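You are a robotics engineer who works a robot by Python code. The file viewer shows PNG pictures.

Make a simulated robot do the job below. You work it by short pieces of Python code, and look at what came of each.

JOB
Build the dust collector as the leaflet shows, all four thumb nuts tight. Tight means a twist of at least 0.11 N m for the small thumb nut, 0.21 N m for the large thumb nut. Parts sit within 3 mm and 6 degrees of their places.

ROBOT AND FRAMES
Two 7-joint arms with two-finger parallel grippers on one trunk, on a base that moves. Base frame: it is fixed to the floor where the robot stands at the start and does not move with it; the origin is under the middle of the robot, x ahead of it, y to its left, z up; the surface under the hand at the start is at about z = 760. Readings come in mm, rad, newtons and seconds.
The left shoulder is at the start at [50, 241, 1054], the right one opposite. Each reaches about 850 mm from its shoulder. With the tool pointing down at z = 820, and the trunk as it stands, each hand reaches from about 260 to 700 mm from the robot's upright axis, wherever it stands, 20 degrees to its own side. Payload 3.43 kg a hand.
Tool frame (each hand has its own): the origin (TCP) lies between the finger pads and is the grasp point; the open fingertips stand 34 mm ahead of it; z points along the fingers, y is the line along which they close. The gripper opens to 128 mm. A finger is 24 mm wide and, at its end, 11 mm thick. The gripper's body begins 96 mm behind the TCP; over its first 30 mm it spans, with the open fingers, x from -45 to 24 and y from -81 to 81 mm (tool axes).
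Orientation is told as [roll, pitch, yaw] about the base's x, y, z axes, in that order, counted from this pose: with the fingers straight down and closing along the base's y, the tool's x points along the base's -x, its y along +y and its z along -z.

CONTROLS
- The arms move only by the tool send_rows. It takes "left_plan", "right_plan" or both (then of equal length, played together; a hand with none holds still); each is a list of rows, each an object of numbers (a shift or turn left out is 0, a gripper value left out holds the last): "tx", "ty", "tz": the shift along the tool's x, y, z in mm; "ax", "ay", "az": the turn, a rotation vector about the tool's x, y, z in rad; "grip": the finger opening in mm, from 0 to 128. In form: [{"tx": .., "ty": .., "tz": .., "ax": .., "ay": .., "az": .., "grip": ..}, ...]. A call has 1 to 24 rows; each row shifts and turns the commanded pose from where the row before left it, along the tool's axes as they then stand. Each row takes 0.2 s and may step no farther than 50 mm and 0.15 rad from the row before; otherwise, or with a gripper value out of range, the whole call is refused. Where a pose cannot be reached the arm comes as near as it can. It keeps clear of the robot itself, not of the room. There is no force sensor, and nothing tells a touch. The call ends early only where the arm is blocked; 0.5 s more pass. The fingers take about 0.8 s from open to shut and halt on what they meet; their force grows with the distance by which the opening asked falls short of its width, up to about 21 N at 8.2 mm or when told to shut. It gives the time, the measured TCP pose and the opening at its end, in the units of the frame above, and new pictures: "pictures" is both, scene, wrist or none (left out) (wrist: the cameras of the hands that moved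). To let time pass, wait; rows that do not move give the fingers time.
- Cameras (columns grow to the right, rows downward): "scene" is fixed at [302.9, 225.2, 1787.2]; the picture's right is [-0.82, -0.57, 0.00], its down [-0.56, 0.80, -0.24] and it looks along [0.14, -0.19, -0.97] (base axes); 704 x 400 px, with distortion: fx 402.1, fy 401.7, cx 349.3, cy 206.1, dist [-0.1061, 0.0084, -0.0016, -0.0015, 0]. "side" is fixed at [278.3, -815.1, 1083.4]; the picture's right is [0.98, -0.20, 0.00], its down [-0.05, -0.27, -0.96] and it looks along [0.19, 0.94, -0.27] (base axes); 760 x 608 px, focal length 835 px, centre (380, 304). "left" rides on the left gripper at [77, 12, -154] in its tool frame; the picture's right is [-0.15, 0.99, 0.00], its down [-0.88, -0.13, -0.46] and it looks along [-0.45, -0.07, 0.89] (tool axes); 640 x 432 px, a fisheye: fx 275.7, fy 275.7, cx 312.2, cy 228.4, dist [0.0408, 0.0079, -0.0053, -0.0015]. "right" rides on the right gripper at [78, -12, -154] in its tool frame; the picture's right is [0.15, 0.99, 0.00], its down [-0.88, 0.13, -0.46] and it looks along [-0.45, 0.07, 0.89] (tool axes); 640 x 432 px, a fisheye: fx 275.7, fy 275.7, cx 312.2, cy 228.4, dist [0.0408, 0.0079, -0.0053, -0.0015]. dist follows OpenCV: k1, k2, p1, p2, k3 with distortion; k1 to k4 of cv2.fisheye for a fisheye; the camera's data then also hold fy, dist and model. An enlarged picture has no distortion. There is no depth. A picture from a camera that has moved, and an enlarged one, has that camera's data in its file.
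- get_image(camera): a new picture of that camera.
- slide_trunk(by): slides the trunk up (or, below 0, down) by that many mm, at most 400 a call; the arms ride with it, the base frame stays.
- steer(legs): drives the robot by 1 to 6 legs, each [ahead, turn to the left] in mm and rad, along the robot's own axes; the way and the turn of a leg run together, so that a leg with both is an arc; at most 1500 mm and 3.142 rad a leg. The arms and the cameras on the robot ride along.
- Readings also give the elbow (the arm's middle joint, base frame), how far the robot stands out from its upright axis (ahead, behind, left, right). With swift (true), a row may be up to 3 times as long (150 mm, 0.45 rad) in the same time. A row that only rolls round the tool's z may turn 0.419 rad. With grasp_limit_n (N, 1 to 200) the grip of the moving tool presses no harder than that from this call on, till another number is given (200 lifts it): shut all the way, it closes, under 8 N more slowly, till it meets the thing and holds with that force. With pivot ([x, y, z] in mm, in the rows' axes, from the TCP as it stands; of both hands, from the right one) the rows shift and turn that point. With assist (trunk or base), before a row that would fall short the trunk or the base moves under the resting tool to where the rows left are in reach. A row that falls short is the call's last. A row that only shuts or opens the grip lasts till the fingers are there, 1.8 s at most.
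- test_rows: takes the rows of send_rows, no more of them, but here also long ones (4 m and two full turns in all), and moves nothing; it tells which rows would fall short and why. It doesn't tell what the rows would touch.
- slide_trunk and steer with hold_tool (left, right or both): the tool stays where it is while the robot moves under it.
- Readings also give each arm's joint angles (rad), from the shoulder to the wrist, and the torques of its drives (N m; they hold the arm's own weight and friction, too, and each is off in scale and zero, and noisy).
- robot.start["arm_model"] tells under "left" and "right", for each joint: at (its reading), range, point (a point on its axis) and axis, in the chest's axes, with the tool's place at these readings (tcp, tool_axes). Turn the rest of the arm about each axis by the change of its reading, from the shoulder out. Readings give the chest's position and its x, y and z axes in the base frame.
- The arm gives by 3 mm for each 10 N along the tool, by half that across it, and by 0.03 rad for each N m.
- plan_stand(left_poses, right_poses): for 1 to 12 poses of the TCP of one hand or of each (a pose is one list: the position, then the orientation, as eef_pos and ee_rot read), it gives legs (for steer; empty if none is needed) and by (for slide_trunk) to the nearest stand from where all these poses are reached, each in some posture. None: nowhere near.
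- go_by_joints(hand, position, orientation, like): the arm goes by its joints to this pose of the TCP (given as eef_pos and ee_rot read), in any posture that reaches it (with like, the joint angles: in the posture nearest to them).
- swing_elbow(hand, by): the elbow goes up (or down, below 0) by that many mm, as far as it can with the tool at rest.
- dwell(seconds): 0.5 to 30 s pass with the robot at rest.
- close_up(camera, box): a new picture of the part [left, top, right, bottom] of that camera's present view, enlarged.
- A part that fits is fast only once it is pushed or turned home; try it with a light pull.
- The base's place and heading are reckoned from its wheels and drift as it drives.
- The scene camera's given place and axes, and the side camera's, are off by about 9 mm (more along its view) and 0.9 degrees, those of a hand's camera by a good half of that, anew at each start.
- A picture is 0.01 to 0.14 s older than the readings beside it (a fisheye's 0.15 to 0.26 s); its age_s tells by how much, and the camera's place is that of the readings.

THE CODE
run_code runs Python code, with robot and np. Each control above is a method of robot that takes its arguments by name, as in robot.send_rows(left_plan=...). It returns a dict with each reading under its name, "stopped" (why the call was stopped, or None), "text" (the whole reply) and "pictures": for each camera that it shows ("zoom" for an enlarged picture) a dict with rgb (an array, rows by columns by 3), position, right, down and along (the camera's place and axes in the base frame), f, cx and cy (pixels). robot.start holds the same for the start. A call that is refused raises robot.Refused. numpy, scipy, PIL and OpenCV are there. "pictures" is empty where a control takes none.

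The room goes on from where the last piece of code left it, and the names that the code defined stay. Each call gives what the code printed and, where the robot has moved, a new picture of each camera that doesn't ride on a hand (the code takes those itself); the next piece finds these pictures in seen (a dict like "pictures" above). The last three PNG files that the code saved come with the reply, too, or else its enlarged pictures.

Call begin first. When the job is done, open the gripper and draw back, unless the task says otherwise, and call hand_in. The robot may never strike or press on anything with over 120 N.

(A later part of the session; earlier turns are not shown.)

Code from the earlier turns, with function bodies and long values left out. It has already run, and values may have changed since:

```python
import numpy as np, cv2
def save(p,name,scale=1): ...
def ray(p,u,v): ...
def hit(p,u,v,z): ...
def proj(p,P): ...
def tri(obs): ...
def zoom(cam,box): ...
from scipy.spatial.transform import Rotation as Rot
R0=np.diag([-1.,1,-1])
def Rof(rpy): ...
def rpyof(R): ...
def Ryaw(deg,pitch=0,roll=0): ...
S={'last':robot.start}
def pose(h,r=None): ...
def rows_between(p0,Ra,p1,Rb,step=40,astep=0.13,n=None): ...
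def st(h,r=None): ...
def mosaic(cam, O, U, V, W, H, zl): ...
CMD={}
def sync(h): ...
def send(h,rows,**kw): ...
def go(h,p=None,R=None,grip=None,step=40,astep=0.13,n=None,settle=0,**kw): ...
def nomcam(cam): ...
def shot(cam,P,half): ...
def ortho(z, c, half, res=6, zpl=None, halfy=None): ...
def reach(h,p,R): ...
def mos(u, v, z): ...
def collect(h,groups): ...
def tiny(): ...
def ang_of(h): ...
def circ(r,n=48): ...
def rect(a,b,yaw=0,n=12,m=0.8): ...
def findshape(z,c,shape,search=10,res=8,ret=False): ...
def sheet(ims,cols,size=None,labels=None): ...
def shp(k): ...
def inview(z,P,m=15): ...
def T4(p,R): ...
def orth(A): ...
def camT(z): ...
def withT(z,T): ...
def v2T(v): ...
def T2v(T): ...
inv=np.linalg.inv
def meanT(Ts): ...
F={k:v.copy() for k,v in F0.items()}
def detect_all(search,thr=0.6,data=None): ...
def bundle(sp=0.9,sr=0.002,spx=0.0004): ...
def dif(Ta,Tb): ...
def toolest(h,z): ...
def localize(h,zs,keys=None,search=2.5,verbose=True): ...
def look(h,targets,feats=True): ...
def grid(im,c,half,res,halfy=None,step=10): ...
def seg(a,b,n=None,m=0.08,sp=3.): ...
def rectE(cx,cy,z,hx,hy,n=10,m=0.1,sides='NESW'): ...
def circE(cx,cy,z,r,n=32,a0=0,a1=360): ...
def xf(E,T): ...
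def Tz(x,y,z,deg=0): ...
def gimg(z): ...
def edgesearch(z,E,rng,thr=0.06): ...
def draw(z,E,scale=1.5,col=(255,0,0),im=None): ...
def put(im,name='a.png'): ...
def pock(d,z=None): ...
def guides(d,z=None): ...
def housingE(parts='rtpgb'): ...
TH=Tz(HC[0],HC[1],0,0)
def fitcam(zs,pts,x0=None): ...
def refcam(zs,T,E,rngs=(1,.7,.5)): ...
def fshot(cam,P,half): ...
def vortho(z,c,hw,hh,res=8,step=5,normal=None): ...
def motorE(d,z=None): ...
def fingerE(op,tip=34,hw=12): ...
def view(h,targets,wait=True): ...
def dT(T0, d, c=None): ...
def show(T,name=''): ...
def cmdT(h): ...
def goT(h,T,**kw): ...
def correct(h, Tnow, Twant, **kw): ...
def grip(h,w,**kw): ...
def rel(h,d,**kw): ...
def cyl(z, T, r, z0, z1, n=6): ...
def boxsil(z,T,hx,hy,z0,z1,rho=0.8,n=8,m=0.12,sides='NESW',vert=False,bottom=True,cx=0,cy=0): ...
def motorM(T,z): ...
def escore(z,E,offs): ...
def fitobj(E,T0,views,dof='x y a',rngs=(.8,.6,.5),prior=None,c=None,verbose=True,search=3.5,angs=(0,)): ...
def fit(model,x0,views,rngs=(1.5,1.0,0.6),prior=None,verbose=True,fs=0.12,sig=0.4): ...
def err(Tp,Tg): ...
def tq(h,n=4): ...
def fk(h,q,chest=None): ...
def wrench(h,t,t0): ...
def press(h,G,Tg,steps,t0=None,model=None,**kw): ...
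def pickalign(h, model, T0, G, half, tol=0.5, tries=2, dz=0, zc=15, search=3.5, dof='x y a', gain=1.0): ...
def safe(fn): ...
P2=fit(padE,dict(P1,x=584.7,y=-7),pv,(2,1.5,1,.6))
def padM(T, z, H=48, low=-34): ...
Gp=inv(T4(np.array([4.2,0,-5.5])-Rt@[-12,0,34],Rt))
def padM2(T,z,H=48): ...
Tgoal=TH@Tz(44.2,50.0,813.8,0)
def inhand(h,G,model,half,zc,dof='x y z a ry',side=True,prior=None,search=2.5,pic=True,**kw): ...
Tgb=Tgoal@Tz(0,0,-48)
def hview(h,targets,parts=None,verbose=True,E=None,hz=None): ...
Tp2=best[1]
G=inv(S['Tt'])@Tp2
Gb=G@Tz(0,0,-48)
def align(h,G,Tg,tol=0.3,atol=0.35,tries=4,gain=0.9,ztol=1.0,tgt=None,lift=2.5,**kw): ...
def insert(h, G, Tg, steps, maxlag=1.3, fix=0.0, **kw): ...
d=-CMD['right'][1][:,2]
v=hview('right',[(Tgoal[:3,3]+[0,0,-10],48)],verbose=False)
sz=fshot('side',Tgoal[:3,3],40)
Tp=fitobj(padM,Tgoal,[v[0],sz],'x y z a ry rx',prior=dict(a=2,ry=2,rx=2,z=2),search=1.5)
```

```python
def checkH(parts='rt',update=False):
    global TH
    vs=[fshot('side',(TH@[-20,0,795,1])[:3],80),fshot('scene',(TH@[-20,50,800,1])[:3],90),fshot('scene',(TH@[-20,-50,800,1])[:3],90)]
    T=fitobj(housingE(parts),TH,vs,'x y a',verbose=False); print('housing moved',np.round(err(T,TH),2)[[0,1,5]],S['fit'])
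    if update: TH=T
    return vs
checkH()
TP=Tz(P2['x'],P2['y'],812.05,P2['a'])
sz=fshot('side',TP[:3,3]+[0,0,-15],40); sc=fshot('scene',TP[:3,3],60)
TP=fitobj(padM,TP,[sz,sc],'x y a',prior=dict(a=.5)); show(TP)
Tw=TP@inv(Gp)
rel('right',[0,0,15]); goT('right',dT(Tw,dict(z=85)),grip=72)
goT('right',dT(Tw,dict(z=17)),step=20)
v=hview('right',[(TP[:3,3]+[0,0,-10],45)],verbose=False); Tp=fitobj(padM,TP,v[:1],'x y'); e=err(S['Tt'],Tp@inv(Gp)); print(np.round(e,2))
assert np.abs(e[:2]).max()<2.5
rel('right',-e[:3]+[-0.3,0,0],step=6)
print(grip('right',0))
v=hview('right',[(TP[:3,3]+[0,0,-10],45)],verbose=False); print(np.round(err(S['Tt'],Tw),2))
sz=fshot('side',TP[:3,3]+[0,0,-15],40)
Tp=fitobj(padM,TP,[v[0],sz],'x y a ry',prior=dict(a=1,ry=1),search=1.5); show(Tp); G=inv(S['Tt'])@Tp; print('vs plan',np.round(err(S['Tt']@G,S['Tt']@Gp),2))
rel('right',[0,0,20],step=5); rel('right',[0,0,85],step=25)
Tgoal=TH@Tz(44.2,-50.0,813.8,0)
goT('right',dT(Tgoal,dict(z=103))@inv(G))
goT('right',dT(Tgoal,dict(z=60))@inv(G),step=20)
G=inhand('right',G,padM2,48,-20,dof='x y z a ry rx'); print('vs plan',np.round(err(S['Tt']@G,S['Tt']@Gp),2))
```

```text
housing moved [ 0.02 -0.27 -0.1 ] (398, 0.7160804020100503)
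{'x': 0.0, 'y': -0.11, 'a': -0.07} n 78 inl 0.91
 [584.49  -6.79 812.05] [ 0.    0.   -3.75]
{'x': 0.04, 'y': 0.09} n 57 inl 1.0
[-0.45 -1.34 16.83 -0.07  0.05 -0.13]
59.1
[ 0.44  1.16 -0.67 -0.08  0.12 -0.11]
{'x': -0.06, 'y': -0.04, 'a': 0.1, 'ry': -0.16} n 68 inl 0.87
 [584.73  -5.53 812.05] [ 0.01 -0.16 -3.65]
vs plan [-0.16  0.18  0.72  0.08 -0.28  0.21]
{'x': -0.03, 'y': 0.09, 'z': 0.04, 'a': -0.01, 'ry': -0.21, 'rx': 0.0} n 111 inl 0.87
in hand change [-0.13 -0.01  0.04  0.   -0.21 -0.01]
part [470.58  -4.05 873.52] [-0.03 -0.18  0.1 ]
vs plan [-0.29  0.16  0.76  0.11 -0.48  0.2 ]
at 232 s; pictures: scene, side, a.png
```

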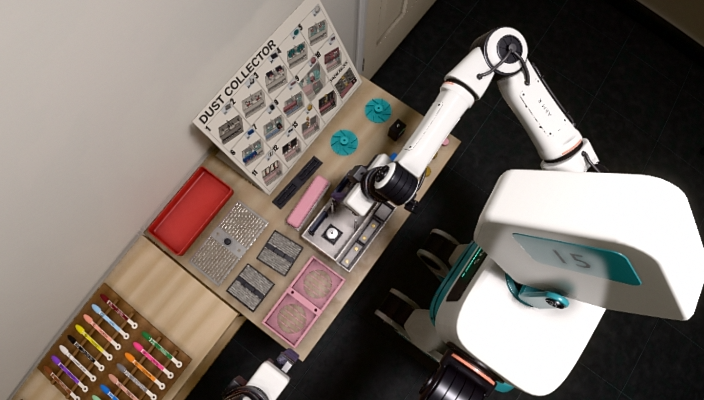

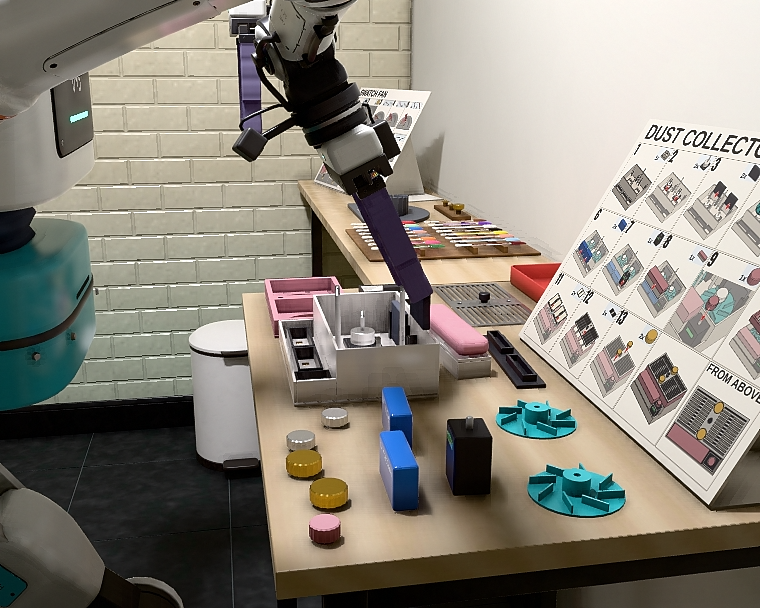

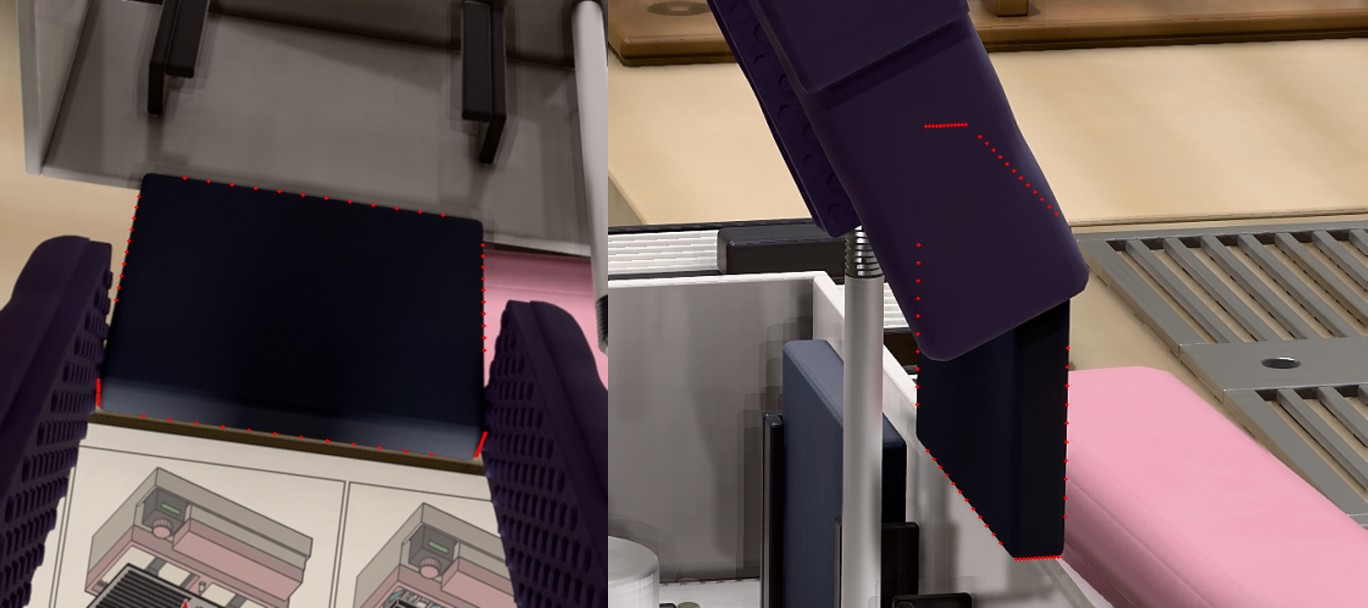

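```python
tiny()
Gb=G@Tz(0,0,-48); Tgb=Tgoal@Tz(0,0,-48)
correct('right',S['Tt'],dT(Tgb,dict(z=42,x=-0.6))@inv(Gb),step=5)
v,e=align('right',Gb,dT(Tgb,dict(z=37.5,x=-0.2)),tol=.3)
e,c=insert('right',Gb,Tgb,[3,2.5,3],maxlag=1.5)
if not c:
    e,c=insert('right',Gb,Tgb,[8,8,6,4],maxlag=2.0,fix=.6)
```

```text
err [ 0.11  0.66  4.4  -0.04 -0.17  0.13] 429 0.68
 err [-0.05 -0.85  0.19 -0.04 -0.14  0.11] 431 0.67
 err [ 0.31  0.62 -0.12 -0.04 -0.21  0.1 ] 433 0.71
 err [-0.91 -0.29 -0.12  0.05  0.48  0.08] 431 0.7
 err [ 0.42  0.29  0.33 -0.07 -0.13  0.13] 429 0.66
err [ 0.5   0.28 34.33 -0.04 -0.15  0.15] lag -0.51 F [-1.  -0.3  0.2] open 59.1 0.7
err [ 0.7   0.07 31.7  -0.05 -0.15  0.12] lag -0.64 F [ 0.  -1.3  0.1] open 59.1 0.69
err [ 0.83 -0.13 29.22 -0.08 -0.15  0.1 ] lag -0.12 F [-1.6  0.6 -0.5] open 59.1 0.69
err [ 0.34  0.25 21.16 -0.07 -0.12  0.1 ] lag -0.17 F [1.8 1.9 0.6] open 59.1 0.69
err [ 0.08  0.11 12.54 -0.07 -0.17  0.12] lag -0.81 F [ 2.6  1.7 -0.9] open 59.1 0.69
err [ 0.27 -0.12  6.93 -0.03 -0.15  0.08] lag -0.41 F [ 3.1  3.7 -0.9] open 59.1 0.71
err [ 0.21 -0.15  3.19 -0.06 -0.17  0.12] lag -0.16 F [ 0.7  0.6 -0.1] open 59.1 0.66
at 255 s; pictures: scene, side, t.png
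```

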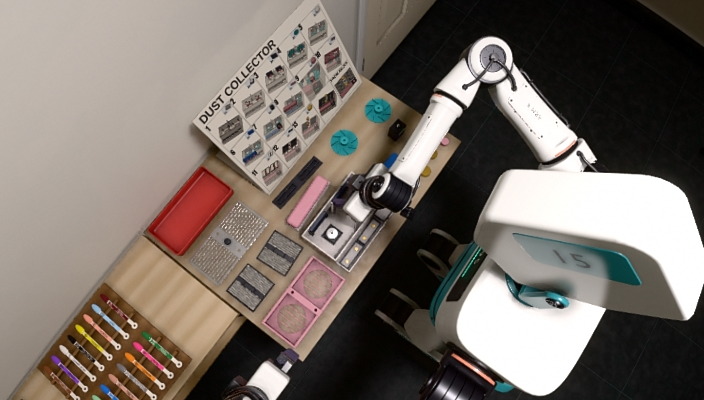

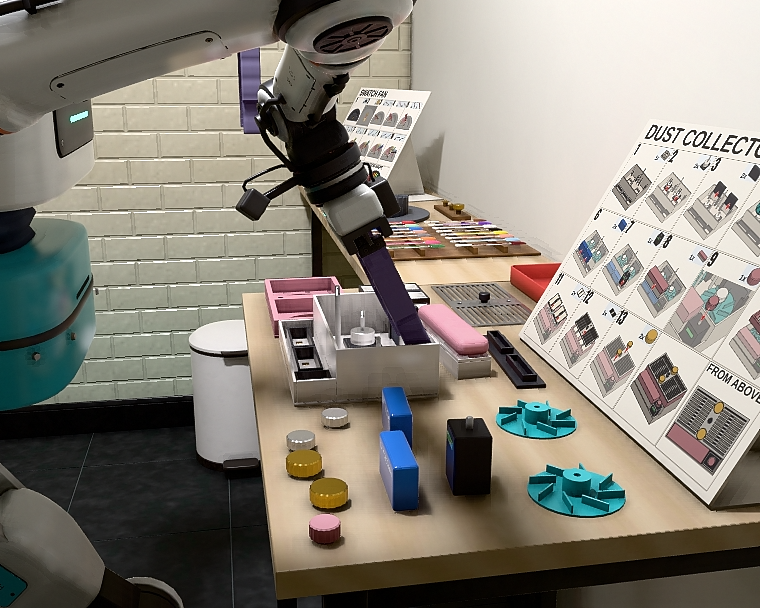

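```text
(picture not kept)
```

```python
rel('right',[0,0,-2.7],n=2); print(grip('right',63.5))
d=-CMD['right'][1][:,2]; rel('right',d*25,step=8); rel('right',d*10+[0,0,60],step=20)
v=hview('right',[(Tgoal[:3,3]+[0,0,-10],48)],verbose=False); sz=fshot('side',Tgoal[:3,3],40)
Tp=fitobj(padM,Tgoal,[v[0],sz],'x y z a ry rx',prior=dict(a=2,ry=2,rx=2,z=2),search=1.5); print('pad',np.round(err(Tp,Tgoal),2))
go('right',[560,-100,900],Ryaw(0),grip=50)
vs=checkH(update=True)
MT=[TH@Tz(-0.1,s*50.1,765.8) for s in(1,-1)]
v=hview('right',[(T[:3,3]+[0,0,20],36) for T in MT]+[(F['I1'],48)])
sz=fshot('side',[427,46,800],40)
for i in range(2):
    T=fitobj(motorM,MT[i],[v[i],sz,vs[1+i]],'x y z a',prior=dict(a=1,z=1),search=1.5); print(np.round(err(T,MT[i]),2)); MT[i]=T
sz2=fshot('side',F['I1'],35)
put(np.hstack([draw(sz,np.vstack([xf(motorM(T,sz),T) for T in MT]),1),draw(sz2,np.vstack([circE(*F['I1'],11),circE(*F['I1'][:2],768.7,37,60),circE(*F['I1'][:2],761.9,38,60),circE(*F['I1'],2.9,12)]),1)]))
```

```text
63.0
{'x': 0.2, 'y': 0.16, 'z': -0.22, 'a': -0.49, 'ry': 0.41, 'rx': -0.87} n 83 inl 0.89
pad [-0.5   0.46 -0.22 -0.87  0.41 -0.49]
housing moved [ 0.   -0.25 -0.06] (512, 0.787109375)
tool [ 558.89 -102.15  898.99] [0.14 0.07 0.11]
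  reading err [-0.39  0.3  -0.78] cmd err [1.11 2.15 1.01] (613, 0.5742251223491027)
{'x': 0.13, 'y': -0.62, 'z': 0.53, 'a': 0.02} n 207 inl 0.56
[ 0.03 -0.12  0.53  0.    0.    0.02]
{'x': 0.07, 'y': -0.32, 'z': 1.11, 'a': 0.0} n 168 inl 0.6
[0.17 0.38 1.11 0.   0.   0.  ]
at 262 s; pictures: scene, side, a.png
```

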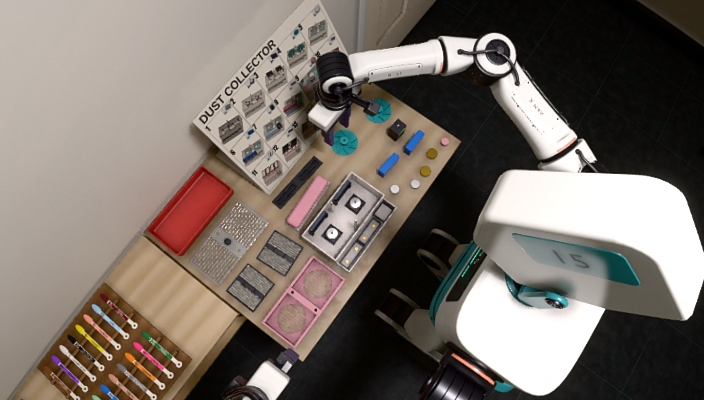

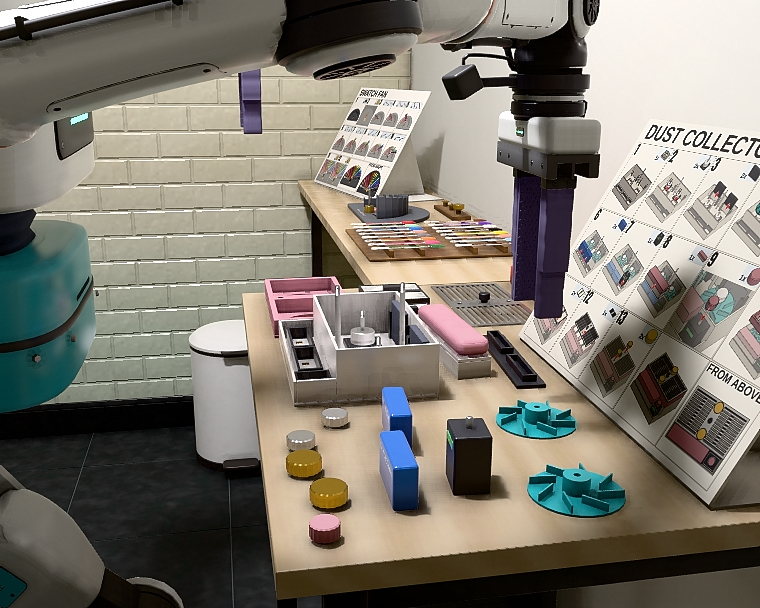

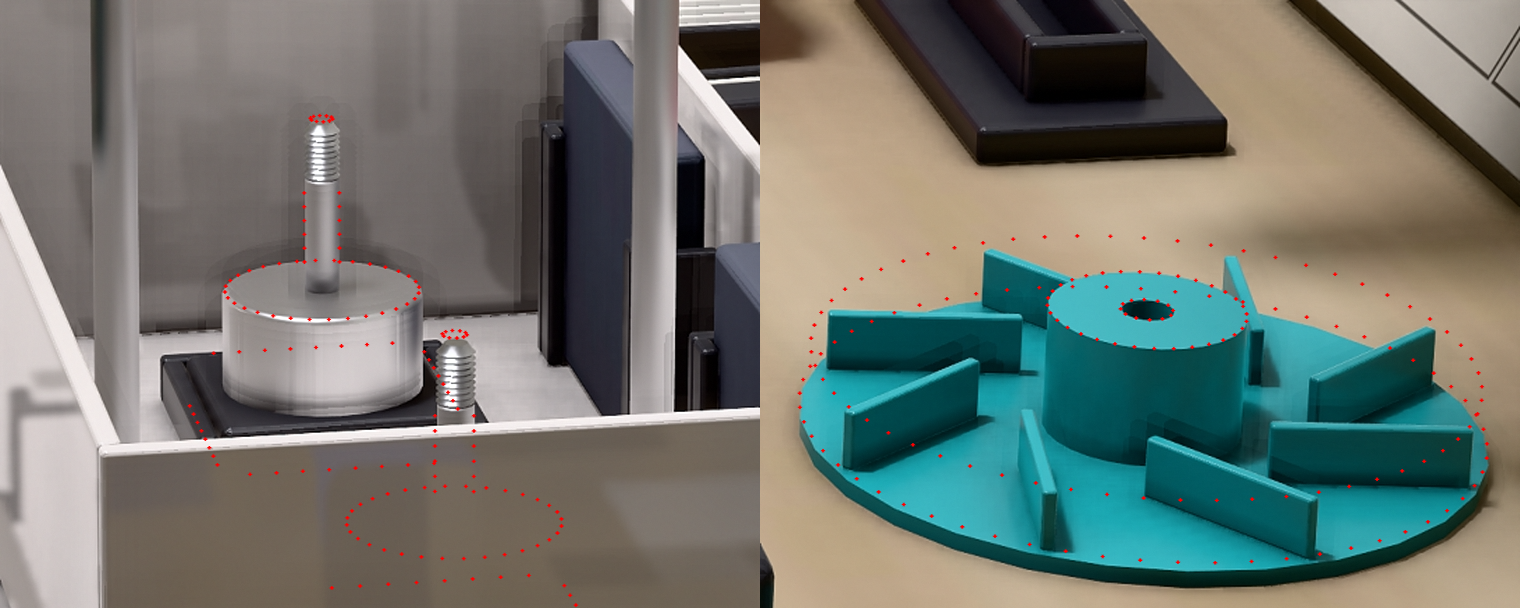

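```python
go('right',[507,55,900],Ryaw(0),grip=100)
v=hview('right',[(T[:3,3]+[0,0,30],26) for T in MT])
def shaftM(T,z): return np.vstack([circE(0,0,20.9,13.6,40),circE(0,0,45.5,1.55,14),cyl(z,T,2.45,24,36)])
sz=fshot('side',[427,46,800],40); ims=[]
for i in range(2):
    T0=TH@Tz(-0.1,(1,-1)[i]*50.1,765.8); T=fitobj(shaftM,T0,[v[i]],'x y',search=1.5); print(np.round(err(T,T0),2)); MT[i]=T; ims.append(draw(v[i],xf(shaftM(T,v[i]),T),.8))
put(np.hstack(ims),'b.png')
MTH=[inv(TH)@T for T in MT]
def impM(T,z):  # origin at the hub's top centre
    return np.vstack([circE(0,0,0,11,48),circE(0,0,0,2.9,16)])
TI=Tz(*F['I1']); Gi=T4([0,0,28.7],R0)
go('right',[TI[0,3],TI[1,3],890],grip=34); go('right',[TI[0,3],TI[1,3],818],step=25)
v,Tp=pickalign('right',impM,TI,Gi,25,dz=14.3,tries=1,zc=0,dof='x y',gain=.8)
rel('right',[0,0,-14.3],step=5)
v=hview('right',[(TI[:3,3],25)]); Tp=fitobj(impM,TI,v[:1],'x y'); show(inv(S['Tt'])@Tp,'in tool')
sz=fshot('side',F['I1'],35)
put(np.hstack([draw(v[0],xf(impM(Tp,v[0]),Tp),.95),draw(sz,xf(fingerE(34),S['Tt']),1)]))
```

```text
tool [506.91  54.77 899.79] [0.05 0.07 0.02]
  reading err [ 0.15 -0.27 -0.19] cmd err [0.09 0.23 0.21] (502, 0.6892430278884463)
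{'x': 0.07, 'y': 0.08} n 65 inl 0.69
[-0.03  0.18  0.    0.    0.    0.  ]
{'x': -0.04, 'y': -0.2} n 65 inl 0.72
[ 0.26 -0.1   0.    0.    0.    0.  ]
 pick err [-0.89 -1.05 -0.24 -0.05  0.3   0.09] part [-0.48 -0.03  0.  ] 64 0.98
 pick err [ 0.1  -0.55 -0.81 -0.02  0.24  0.07] part [-0.31  0.51  0.  ] 64 1.0
tool [ 555.46 -128.92  803.38] [-0.1   0.24  0.1 ]
  reading err [-0.33  0.23  0.72] cmd err [0.83 0.82 0.37] (402, 0.572139303482587)
{'x': 0.0, 'y': 0.01} n 64 inl 0.98
in tool [-0.14  0.33 28.33] [-0.1  -0.24  0.1 ]
at 269 s; pictures: scene, side, b.png, a.png
```

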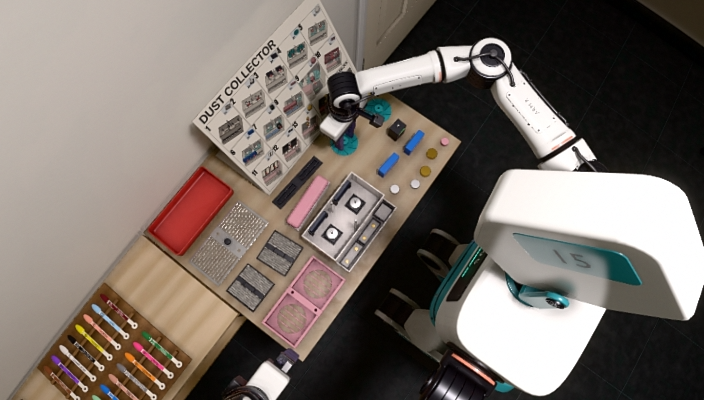

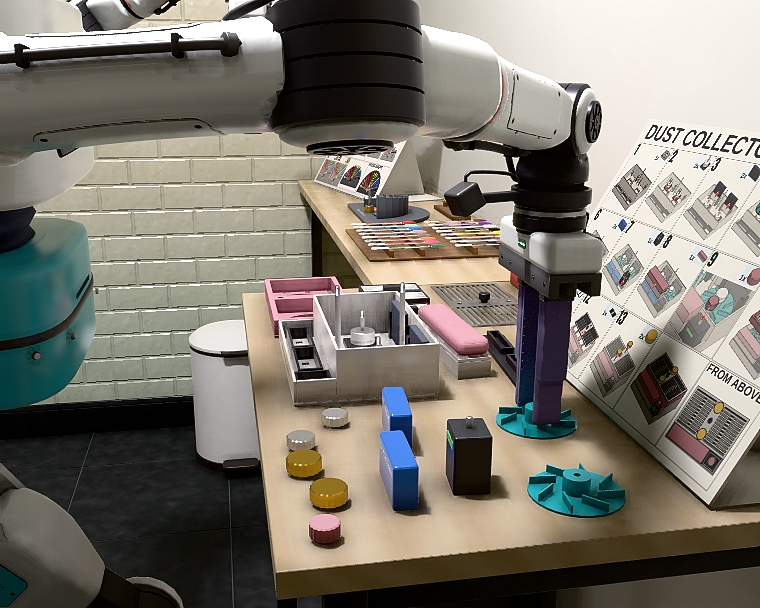

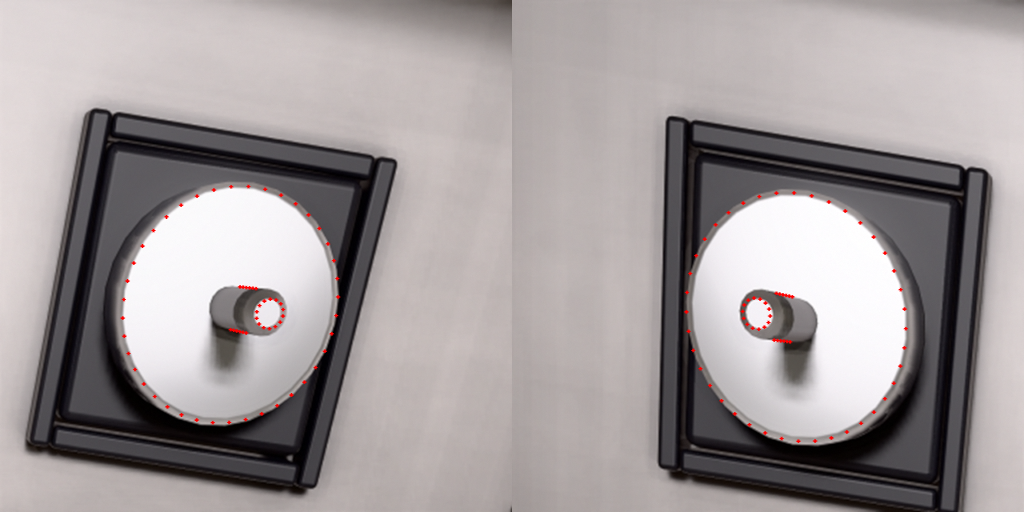

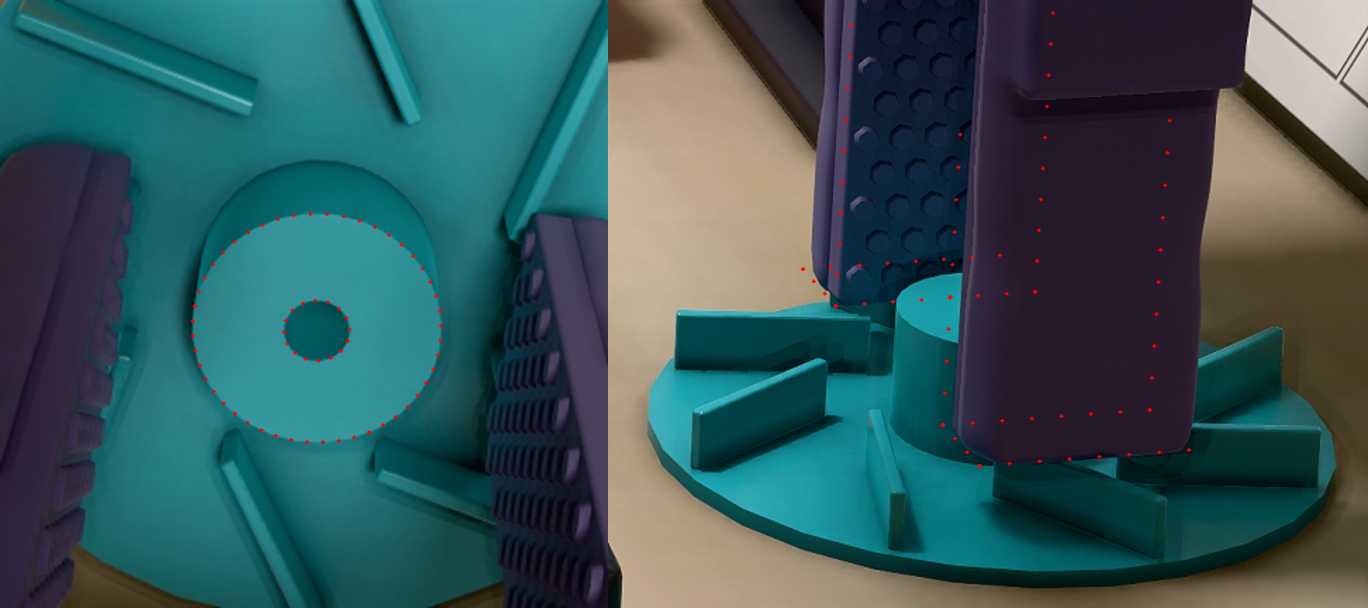

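```python
HP='rtb'
print(grip('right',0))
v=hview('right',[(TI[:3,3],25)],verbose=False); Tp=fitobj(impM,TI,v[:1],'x y'); G=inv(S['Tt'])@Tp; show(G,'in tool')
rel('right',[0,0,15],step=8); rel('right',[0,0,100])
Tgoal=TH@MTH[0]@Tz(0,0,36.1)
goT('right',dT(Tgoal,dict(z=88))@inv(G))
goT('right',dT(Tgoal,dict(z=42))@inv(G),step=20)
def impM2(T,z):
    c=(inv(T)@np.r_[z['position'],1])[:3]; a=np.degrees(np.arctan2(c[1],c[0]))
    E=[circE(0,0,0,11,40),circE(0,0,0,2.9,16)]
    if z.get('cam')=='side': E+=[circE(0,0,-15.1,37.85,40,a-80,a+80),circE(0,0,-13.1,37.85,40,a+100,a+260),cyl(z,T,11,-11,-1)]
    else: E+=[circE(0,0,-13.3,37.85,72)]
    return np.vstack(E)
G=inhand('right',G,impM2,48,-8,dof='x y z rx ry',prior=dict(rx=1,ry=1,z=1))
```

```text
20.8
{'x': 0.01, 'y': 0.07} n 63 inl 0.92
in tool [ 0.04  0.13 28.02] [-0.01 -0.24  0.11]
{'x': 0.39, 'y': 0.25, 'z': -1.15, 'rx': -0.15, 'ry': 0.08} n 152 inl 0.85
in hand change [ 0.29 -0.05 -1.15 -0.15  0.08  0.  ]
part [426.89  95.78 840.94] [-0.22  0.12 -0.03]
at 275 s; pictures: scene, side, a.png
```

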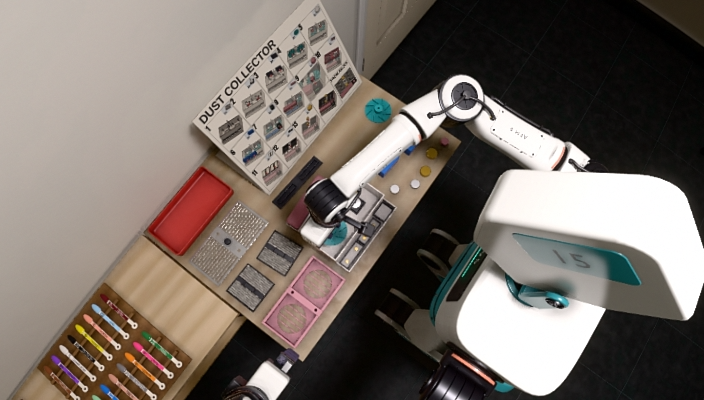

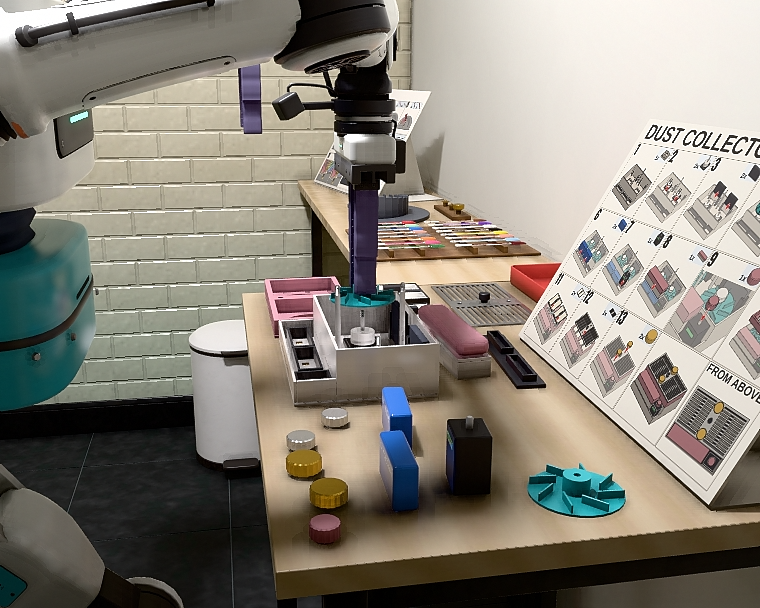

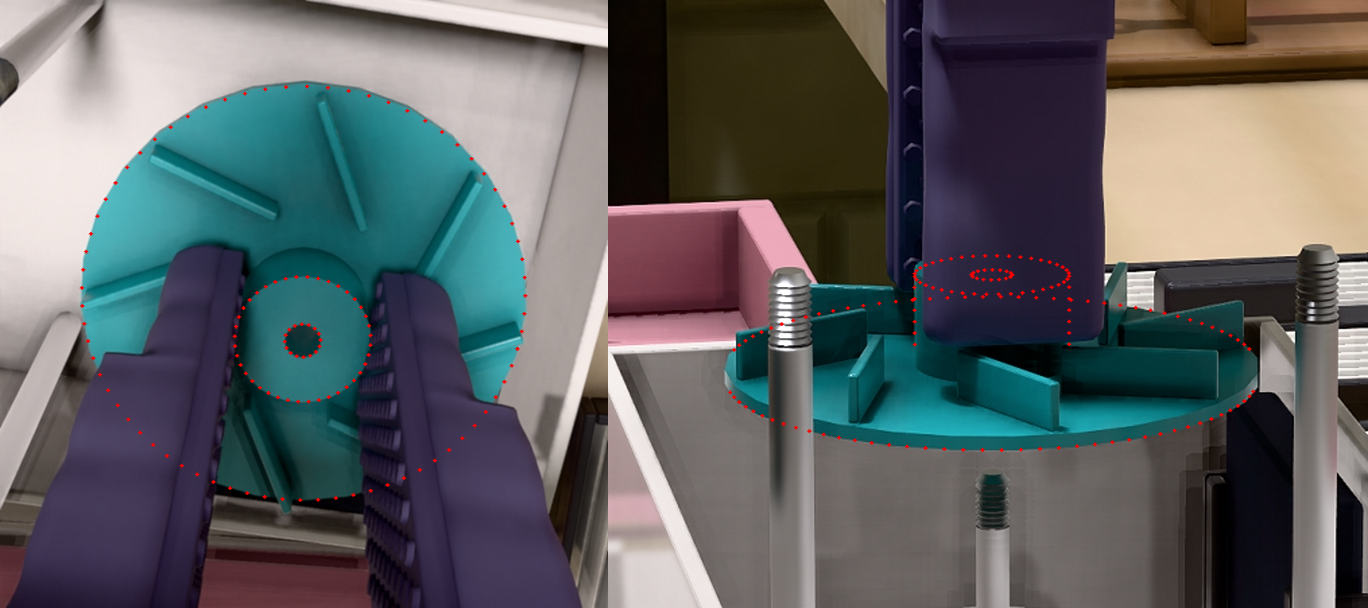

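```python
tiny()
correct('right',S['Tt'],dT(Tgoal,dict(z=31))@inv(G),step=5)
v,e=align('right',G,dT(Tgoal,dict(z=27)),tol=.3,gain=.55,atol=.6)
e,c=insert('right',G,Tgoal,[3,2.5,3],maxlag=1.3)
if not c:
    e,c=insert('right',G,Tgoal,[6,6,4,2.5],maxlag=1.5,fix=.4)
```

```text
err [-0.31 -0.05  4.17 -0.26  0.08  0.03] 368 0.77
 err [-0.14 -0.08  0.01 -0.23  0.15  0.02] 368 0.7
err [-0.09 -0.1  25.13 -0.22  0.09  0.01] lag 1.12 F [ 0.9 -0.6 -0.6] open 20.9 0.73
err [ 0.   -0.09 22.66 -0.21  0.14  0.03] lag 1.14 F [-0.  -1.2  0.2] open 20.9 0.75
err [ 0.19 -0.06 19.73 -0.24  0.13  0.03] lag 1.22 F [-0.4 -1.   0.5] open 20.9 0.73
err [-0.09  0.4  13.46 -0.28  0.12  0.02] lag 0.94 F [ 0.4 -0.2 -1.5] open 20.9 0.72
err [-0.13  0.36  7.74 -0.22  0.14  0.03] lag 1.23 F [ 0.1 -2.2 -1.2] open 20.9 0.75
err [ 0.05  0.27  3.82 -0.16  0.11  0.04] lag 1.3 F [ 2.3  2.1 -0.3] open 20.9 0.73
err [ 0.1   0.31  1.28 -0.2   0.11  0.04] lag 1.27 F [ 0.2 -0.5 -0.3] open 20.9 0.73
at 293 s; pictures: scene, side, t.png
```

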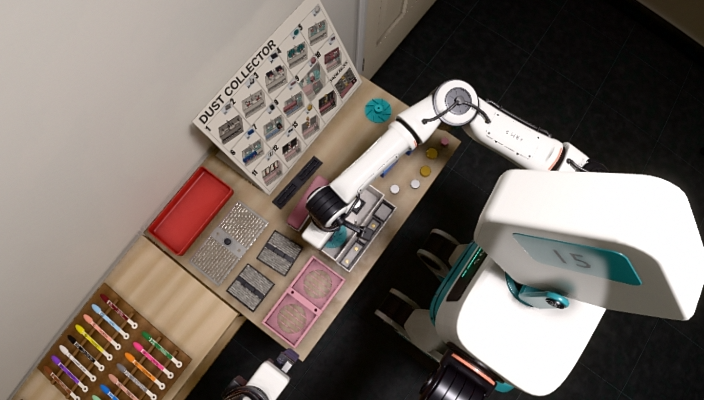

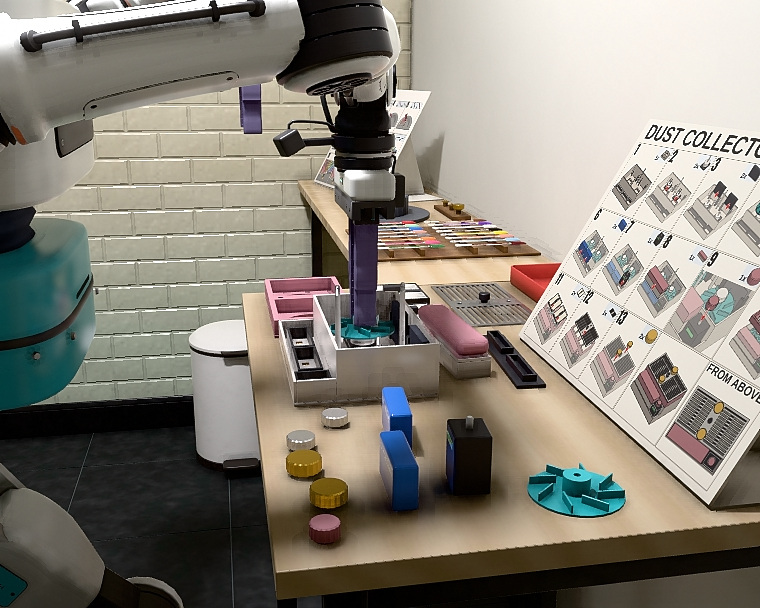

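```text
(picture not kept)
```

```python
e,c=insert('right',G,Tgoal,[2,1.5],maxlag=3)
rel('right',[0,0,1.5],n=1); grip('right',32); rel('right',[0,0,25],step=8)
v=hview('right',[(Tgoal[:3,3],45)],verbose=False); sz=fshot('side',Tgoal[:3,3],42)
Tp=fitobj(impM2,Tgoal,[v[0],sz],'x y z rx ry',prior=dict(rx=1,ry=1,z=1),search=1.5); print('impeller',np.round(err(Tp,Tgoal),2))
put(np.hstack([draw(z,xf(impM2(Tp,z),Tp),s) for z,s in ((v[0],.95),(sz,1))]))
rel('right',[0,0,55])
TI=Tz(*F['I2'])
go('right',[TI[0,3],TI[1,3],905],Ryaw(0),grip=35); go('right',[TI[0,3],TI[1,3],818],step=25)
v,Tp=pickalign('right',impM,TI,Gi,25,dz=14.3,tries=1,zc=0,dof='x y',gain=.8)
rel('right',[0,0,-14.1],step=5)
v,Tp=pickalign('right',impM,TI,Gi,25,tries=0,zc=0,dof='x y',gain=.8)
```

```text
err [ 0.25  0.37  0.84 -0.1   0.11  0.03] lag 2.82 F [0.5 1.3 4.5] open 20.9 0.72
err [ 0.3   0.46  0.74 -0.1   0.1   0.03] lag 4.23 F [ 0.2 -1.6  6.8] open 20.9 0.7
contact
{'x': -0.3, 'y': -0.07, 'z': 0.58, 'rx': 0.09, 'ry': 0.16} n 187 inl 0.8
impeller [ 0.2   0.63  0.58  0.09  0.16 -0.  ]
 pick err [ 0.37 -1.36 -1.18  0.09  0.26  0.08] part [-1.09  1.1   0.  ] 64 1.0
 pick err [-0.47 -0.42 -0.37  0.09  0.29  0.07] part [-0.23  1.27  0.  ] 64 0.98
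 pick err [-0.23 -0.54 -0.19  0.11  0.31  0.05] part [-0.5   0.95  0.  ] 64 0.98
at 307 s; pictures: scene, side, a.png
```

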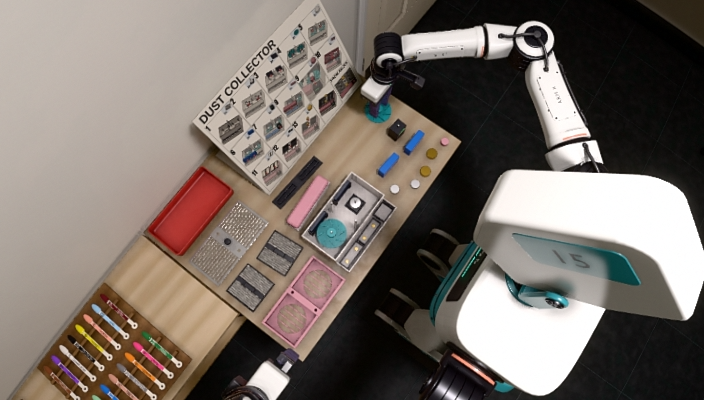

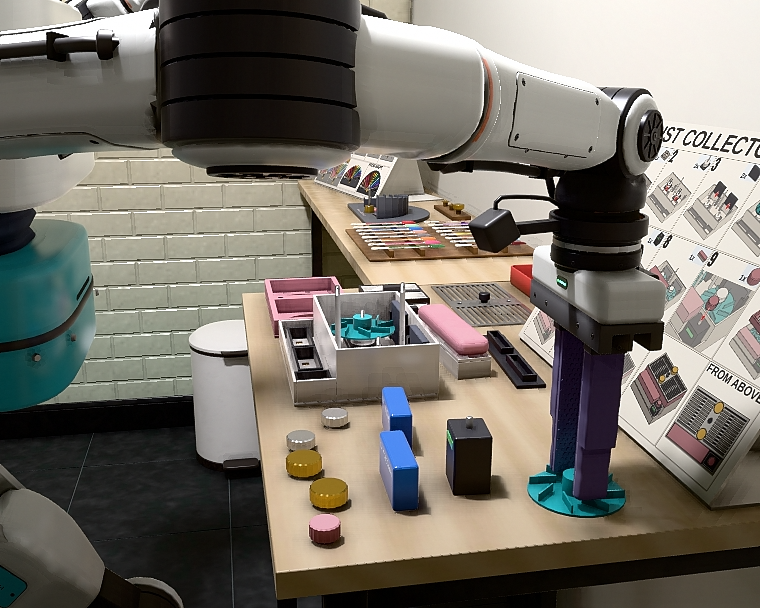

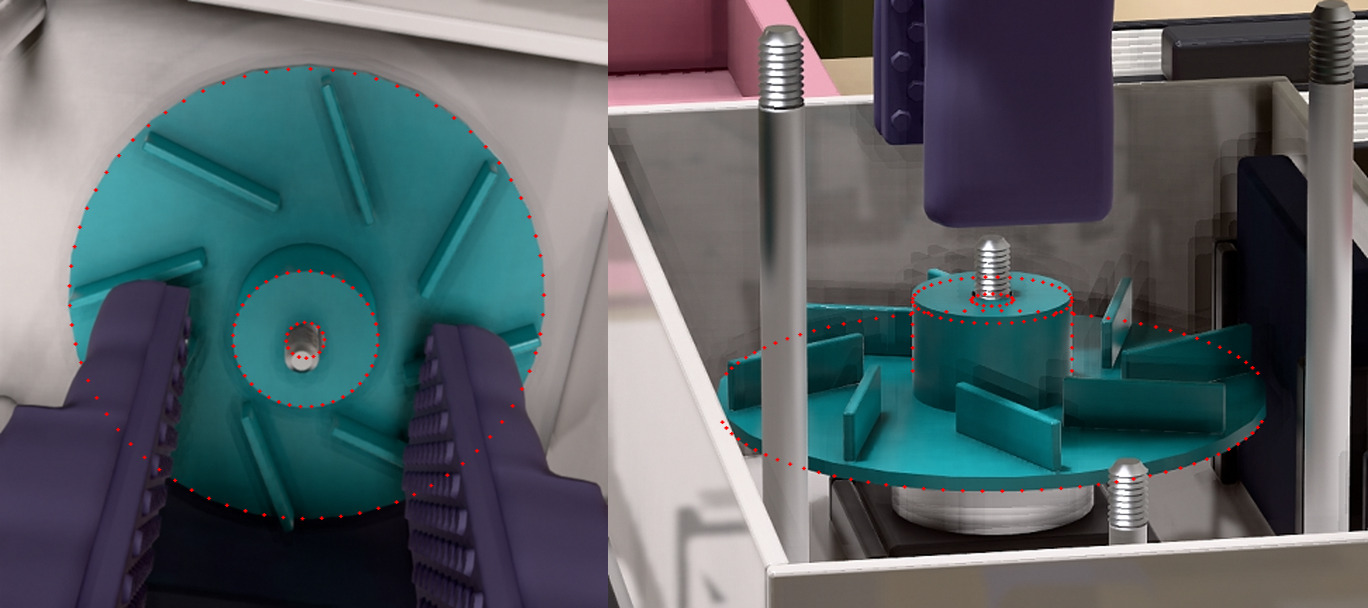

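```python
def impM2(T,z):
    c=(inv(T)@np.r_[z['position'],1])[:3]; a=np.degrees(np.arctan2(c[1],c[0]))
    E=[circE(0,0,0,11,40),circE(0,0,0,2.9,16)]
    if z.get('cam')=='side': E+=[circE(0,0,-15.9,37.85,40,a-80,a+80),circE(0,0,-13.9,37.85,40,a+100,a+260),cyl(z,T,11,-11,-1)]
    else: E+=[circE(0,0,-14,37.85,72)]
    return np.vstack(E)
print(grip('right',0))
v=view('right',[(TI[:3,3],25)]); Tp=fitobj(impM,TI,v[:1],'x y'); G=inv(S['Tt'])@Tp; show(G,'in tool')
rel('right',[0,0,15],step=8); rel('right',[0,0,100])
Tgoal=TH@MTH[1]@Tz(0,0,37.4)
goT('right',dT(Tgoal,dict(z=88))@inv(G))
goT('right',dT(Tgoal,dict(z=42))@inv(G),step=20)
G=inhand('right',G,impM2,48,-8,dof='x y z rx ry',prior=dict(rx=1,ry=1,z=1))
correct('right',S['Tt'],dT(Tgoal,dict(z=31))@inv(G),step=5)
v,e=align('right',G,dT(Tgoal,dict(z=27)),tol=.3,gain=.55,atol=.6)
```

```text
20.9
{'x': -0.0, 'y': -0.08} n 64 inl 0.92
in tool [-0.38  0.15 28.41] [ 0.11 -0.31  0.05]
{'x': -0.11, 'y': -0.16, 'z': 0.61, 'rx': 0.06, 'ry': 0.27} n 183 inl 0.77
in hand change [-0.21 -0.06  0.61  0.06  0.27 -0.  ]
part [426.43  -5.33 845.33] [0.05 0.2  0.02]
 err [-0.32 -0.44  3.85  0.04  0.19  0.06] 374 0.73
 err [-0.07  0.65  0.36  0.06  0.26  0.08] 374 0.72
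 err [ 0.46 -0.02 -0.43  0.04  0.22  0.08] 373 0.73
 err [0.34 0.07 0.06 0.04 0.21 0.1 ] 371 0.76
 err [-0.07 -0.11  0.25  0.03  0.21  0.1 ] 373 0.77
at 323 s; pictures: scene, side, a.png
```

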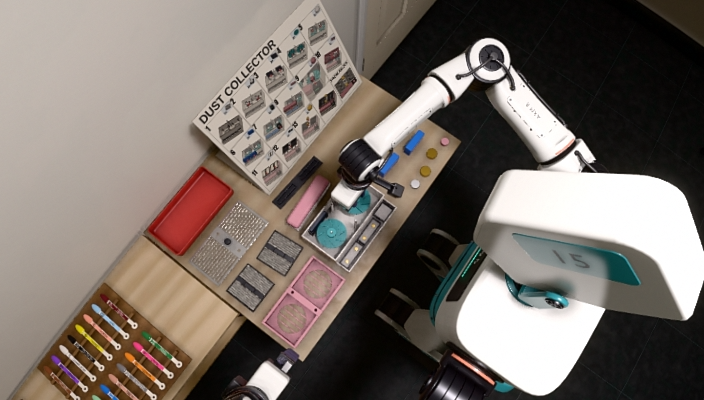

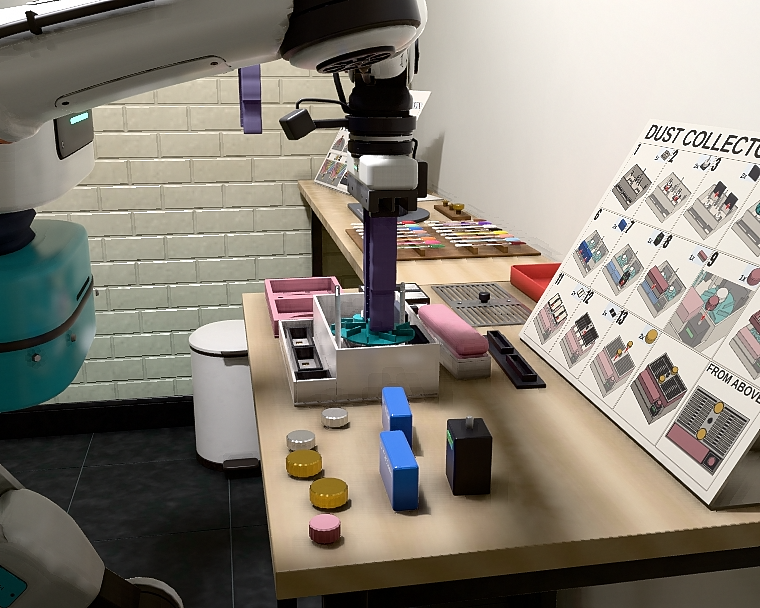

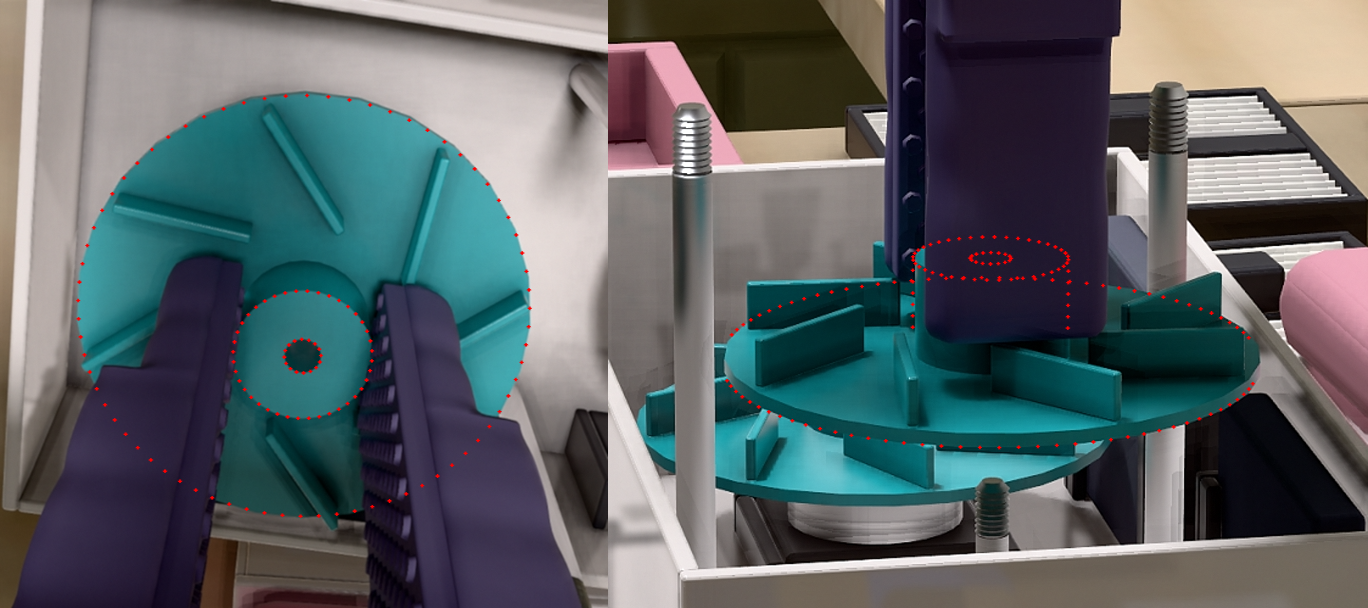

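```python
e,c=insert('right',G,Tgoal,[3,2.5,3],maxlag=1.8)
if not c: e,c=insert('right',G,Tgoal,[7,6,4,2.5,2],maxlag=2.2,fix=.4)
assert e[2]<1.2
rel('right',[0,0,1.5],n=1); grip('right',32); rel('right',[0,0,25],step=8); rel('right',[0,0,50])
go('right',[507,55,905],Ryaw(0),grip=100)
vs=checkH(update=True)
MT=[TH@T for T in MTH]
v=hview('right',[(T[:3,3]+[0,0,40],22) for T in MT])
def tipM(T,z): return np.vstack([circE(0,0,45.5,1.55,20)])
sz=fshot('side',[427,46,805],40); ims=[]
for i in range(2):
    T=fitobj(tipM,MT[i],[v[i]],'x y',search=1.0,rngs=(.4,.3)); Ti=fitobj(impM,MT[i]@Tz(0,0,37.4),[v[i]],'x y',search=1.0); print(np.round(err(T,MT[i]),2),np.round(err(Ti,MT[i]),2)); MT[i]=T; ims.append(draw(v[i],np.vstack([xf(tipM(T,v[i]),T),xf(impM(Ti,v[i]),Ti)]),.7))
put(np.hstack(ims),'b.png')
put(np.hstack([vortho(sz,MT[i][:3,3]+[0,0,40],15,12,14,step=2) for i in range(2)]))
```

```text
err [-0.05 -0.06 24.76  0.05  0.2   0.08] lag 0.51 F [-0.7 -0.7 -1.1] open 20.9 0.74
err [ 0.03 -0.03 22.1   0.04  0.19  0.08] lag 0.34 F [-0.7 -1.1 -0.7] open 20.9 0.74
err [ 0.1  -0.11 18.6   0.01  0.2   0.09] lag -0.16 F [ 1.4  1.1 -0.9] open 20.9 0.75
err [-0.4   0.17 12.14  0.05  0.2   0.05] lag 0.39 F [ 1.8  1.8 -0.5] open 20.9 0.71
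err [-0.2   0.18  5.73  0.03  0.17  0.09] lag -0.02 F [2.7 1.3 0.4] open 20.9 0.75
err [0.01 0.1  1.86 0.07 0.18 0.09] lag 0.11 F [ 0.2 -1.3 -0.1] open 20.9 0.73
err [0.11 0.17 0.21 0.01 0.17 0.07] lag 0.96 F [-0.6 -1.1  2.8] open 20.9 0.71
err [0.11 0.2  0.09 0.07 0.12 0.06] lag 2.84 F [ 0.8 -0.2  5.5] open 20.9 0.74
contact
housing moved [0.04 0.02 0.  ] (512, 0.7890625)
tool [506.78  53.46 904.98] [0.15 0.18 0.03]
  reading err [-0.43 -0.35  0.45] cmd err [0.22 1.54 0.02] (312, 0.7083333333333334)
{'x': -0.06, 'y': -0.03} n 20 inl 1.0
{'x': 0.02, 'y': 0.06} n 62 inl 0.98
[-0.06  0.17  0.    0.    0.    0.  ] [ 0.02  0.66 37.4   0.    0.    0.  ]
{'x': 0.04, 'y': 0.06} n 20 inl 1.0
{'x': 0.07, 'y': -0.03} n 64 inl 0.94
[-0.16  0.06  0.    0.    0.    0.  ] [ 0.07 -0.23 37.4   0.    0.    0.  ]
at 344 s; pictures: scene, side, b.png, a.png
```

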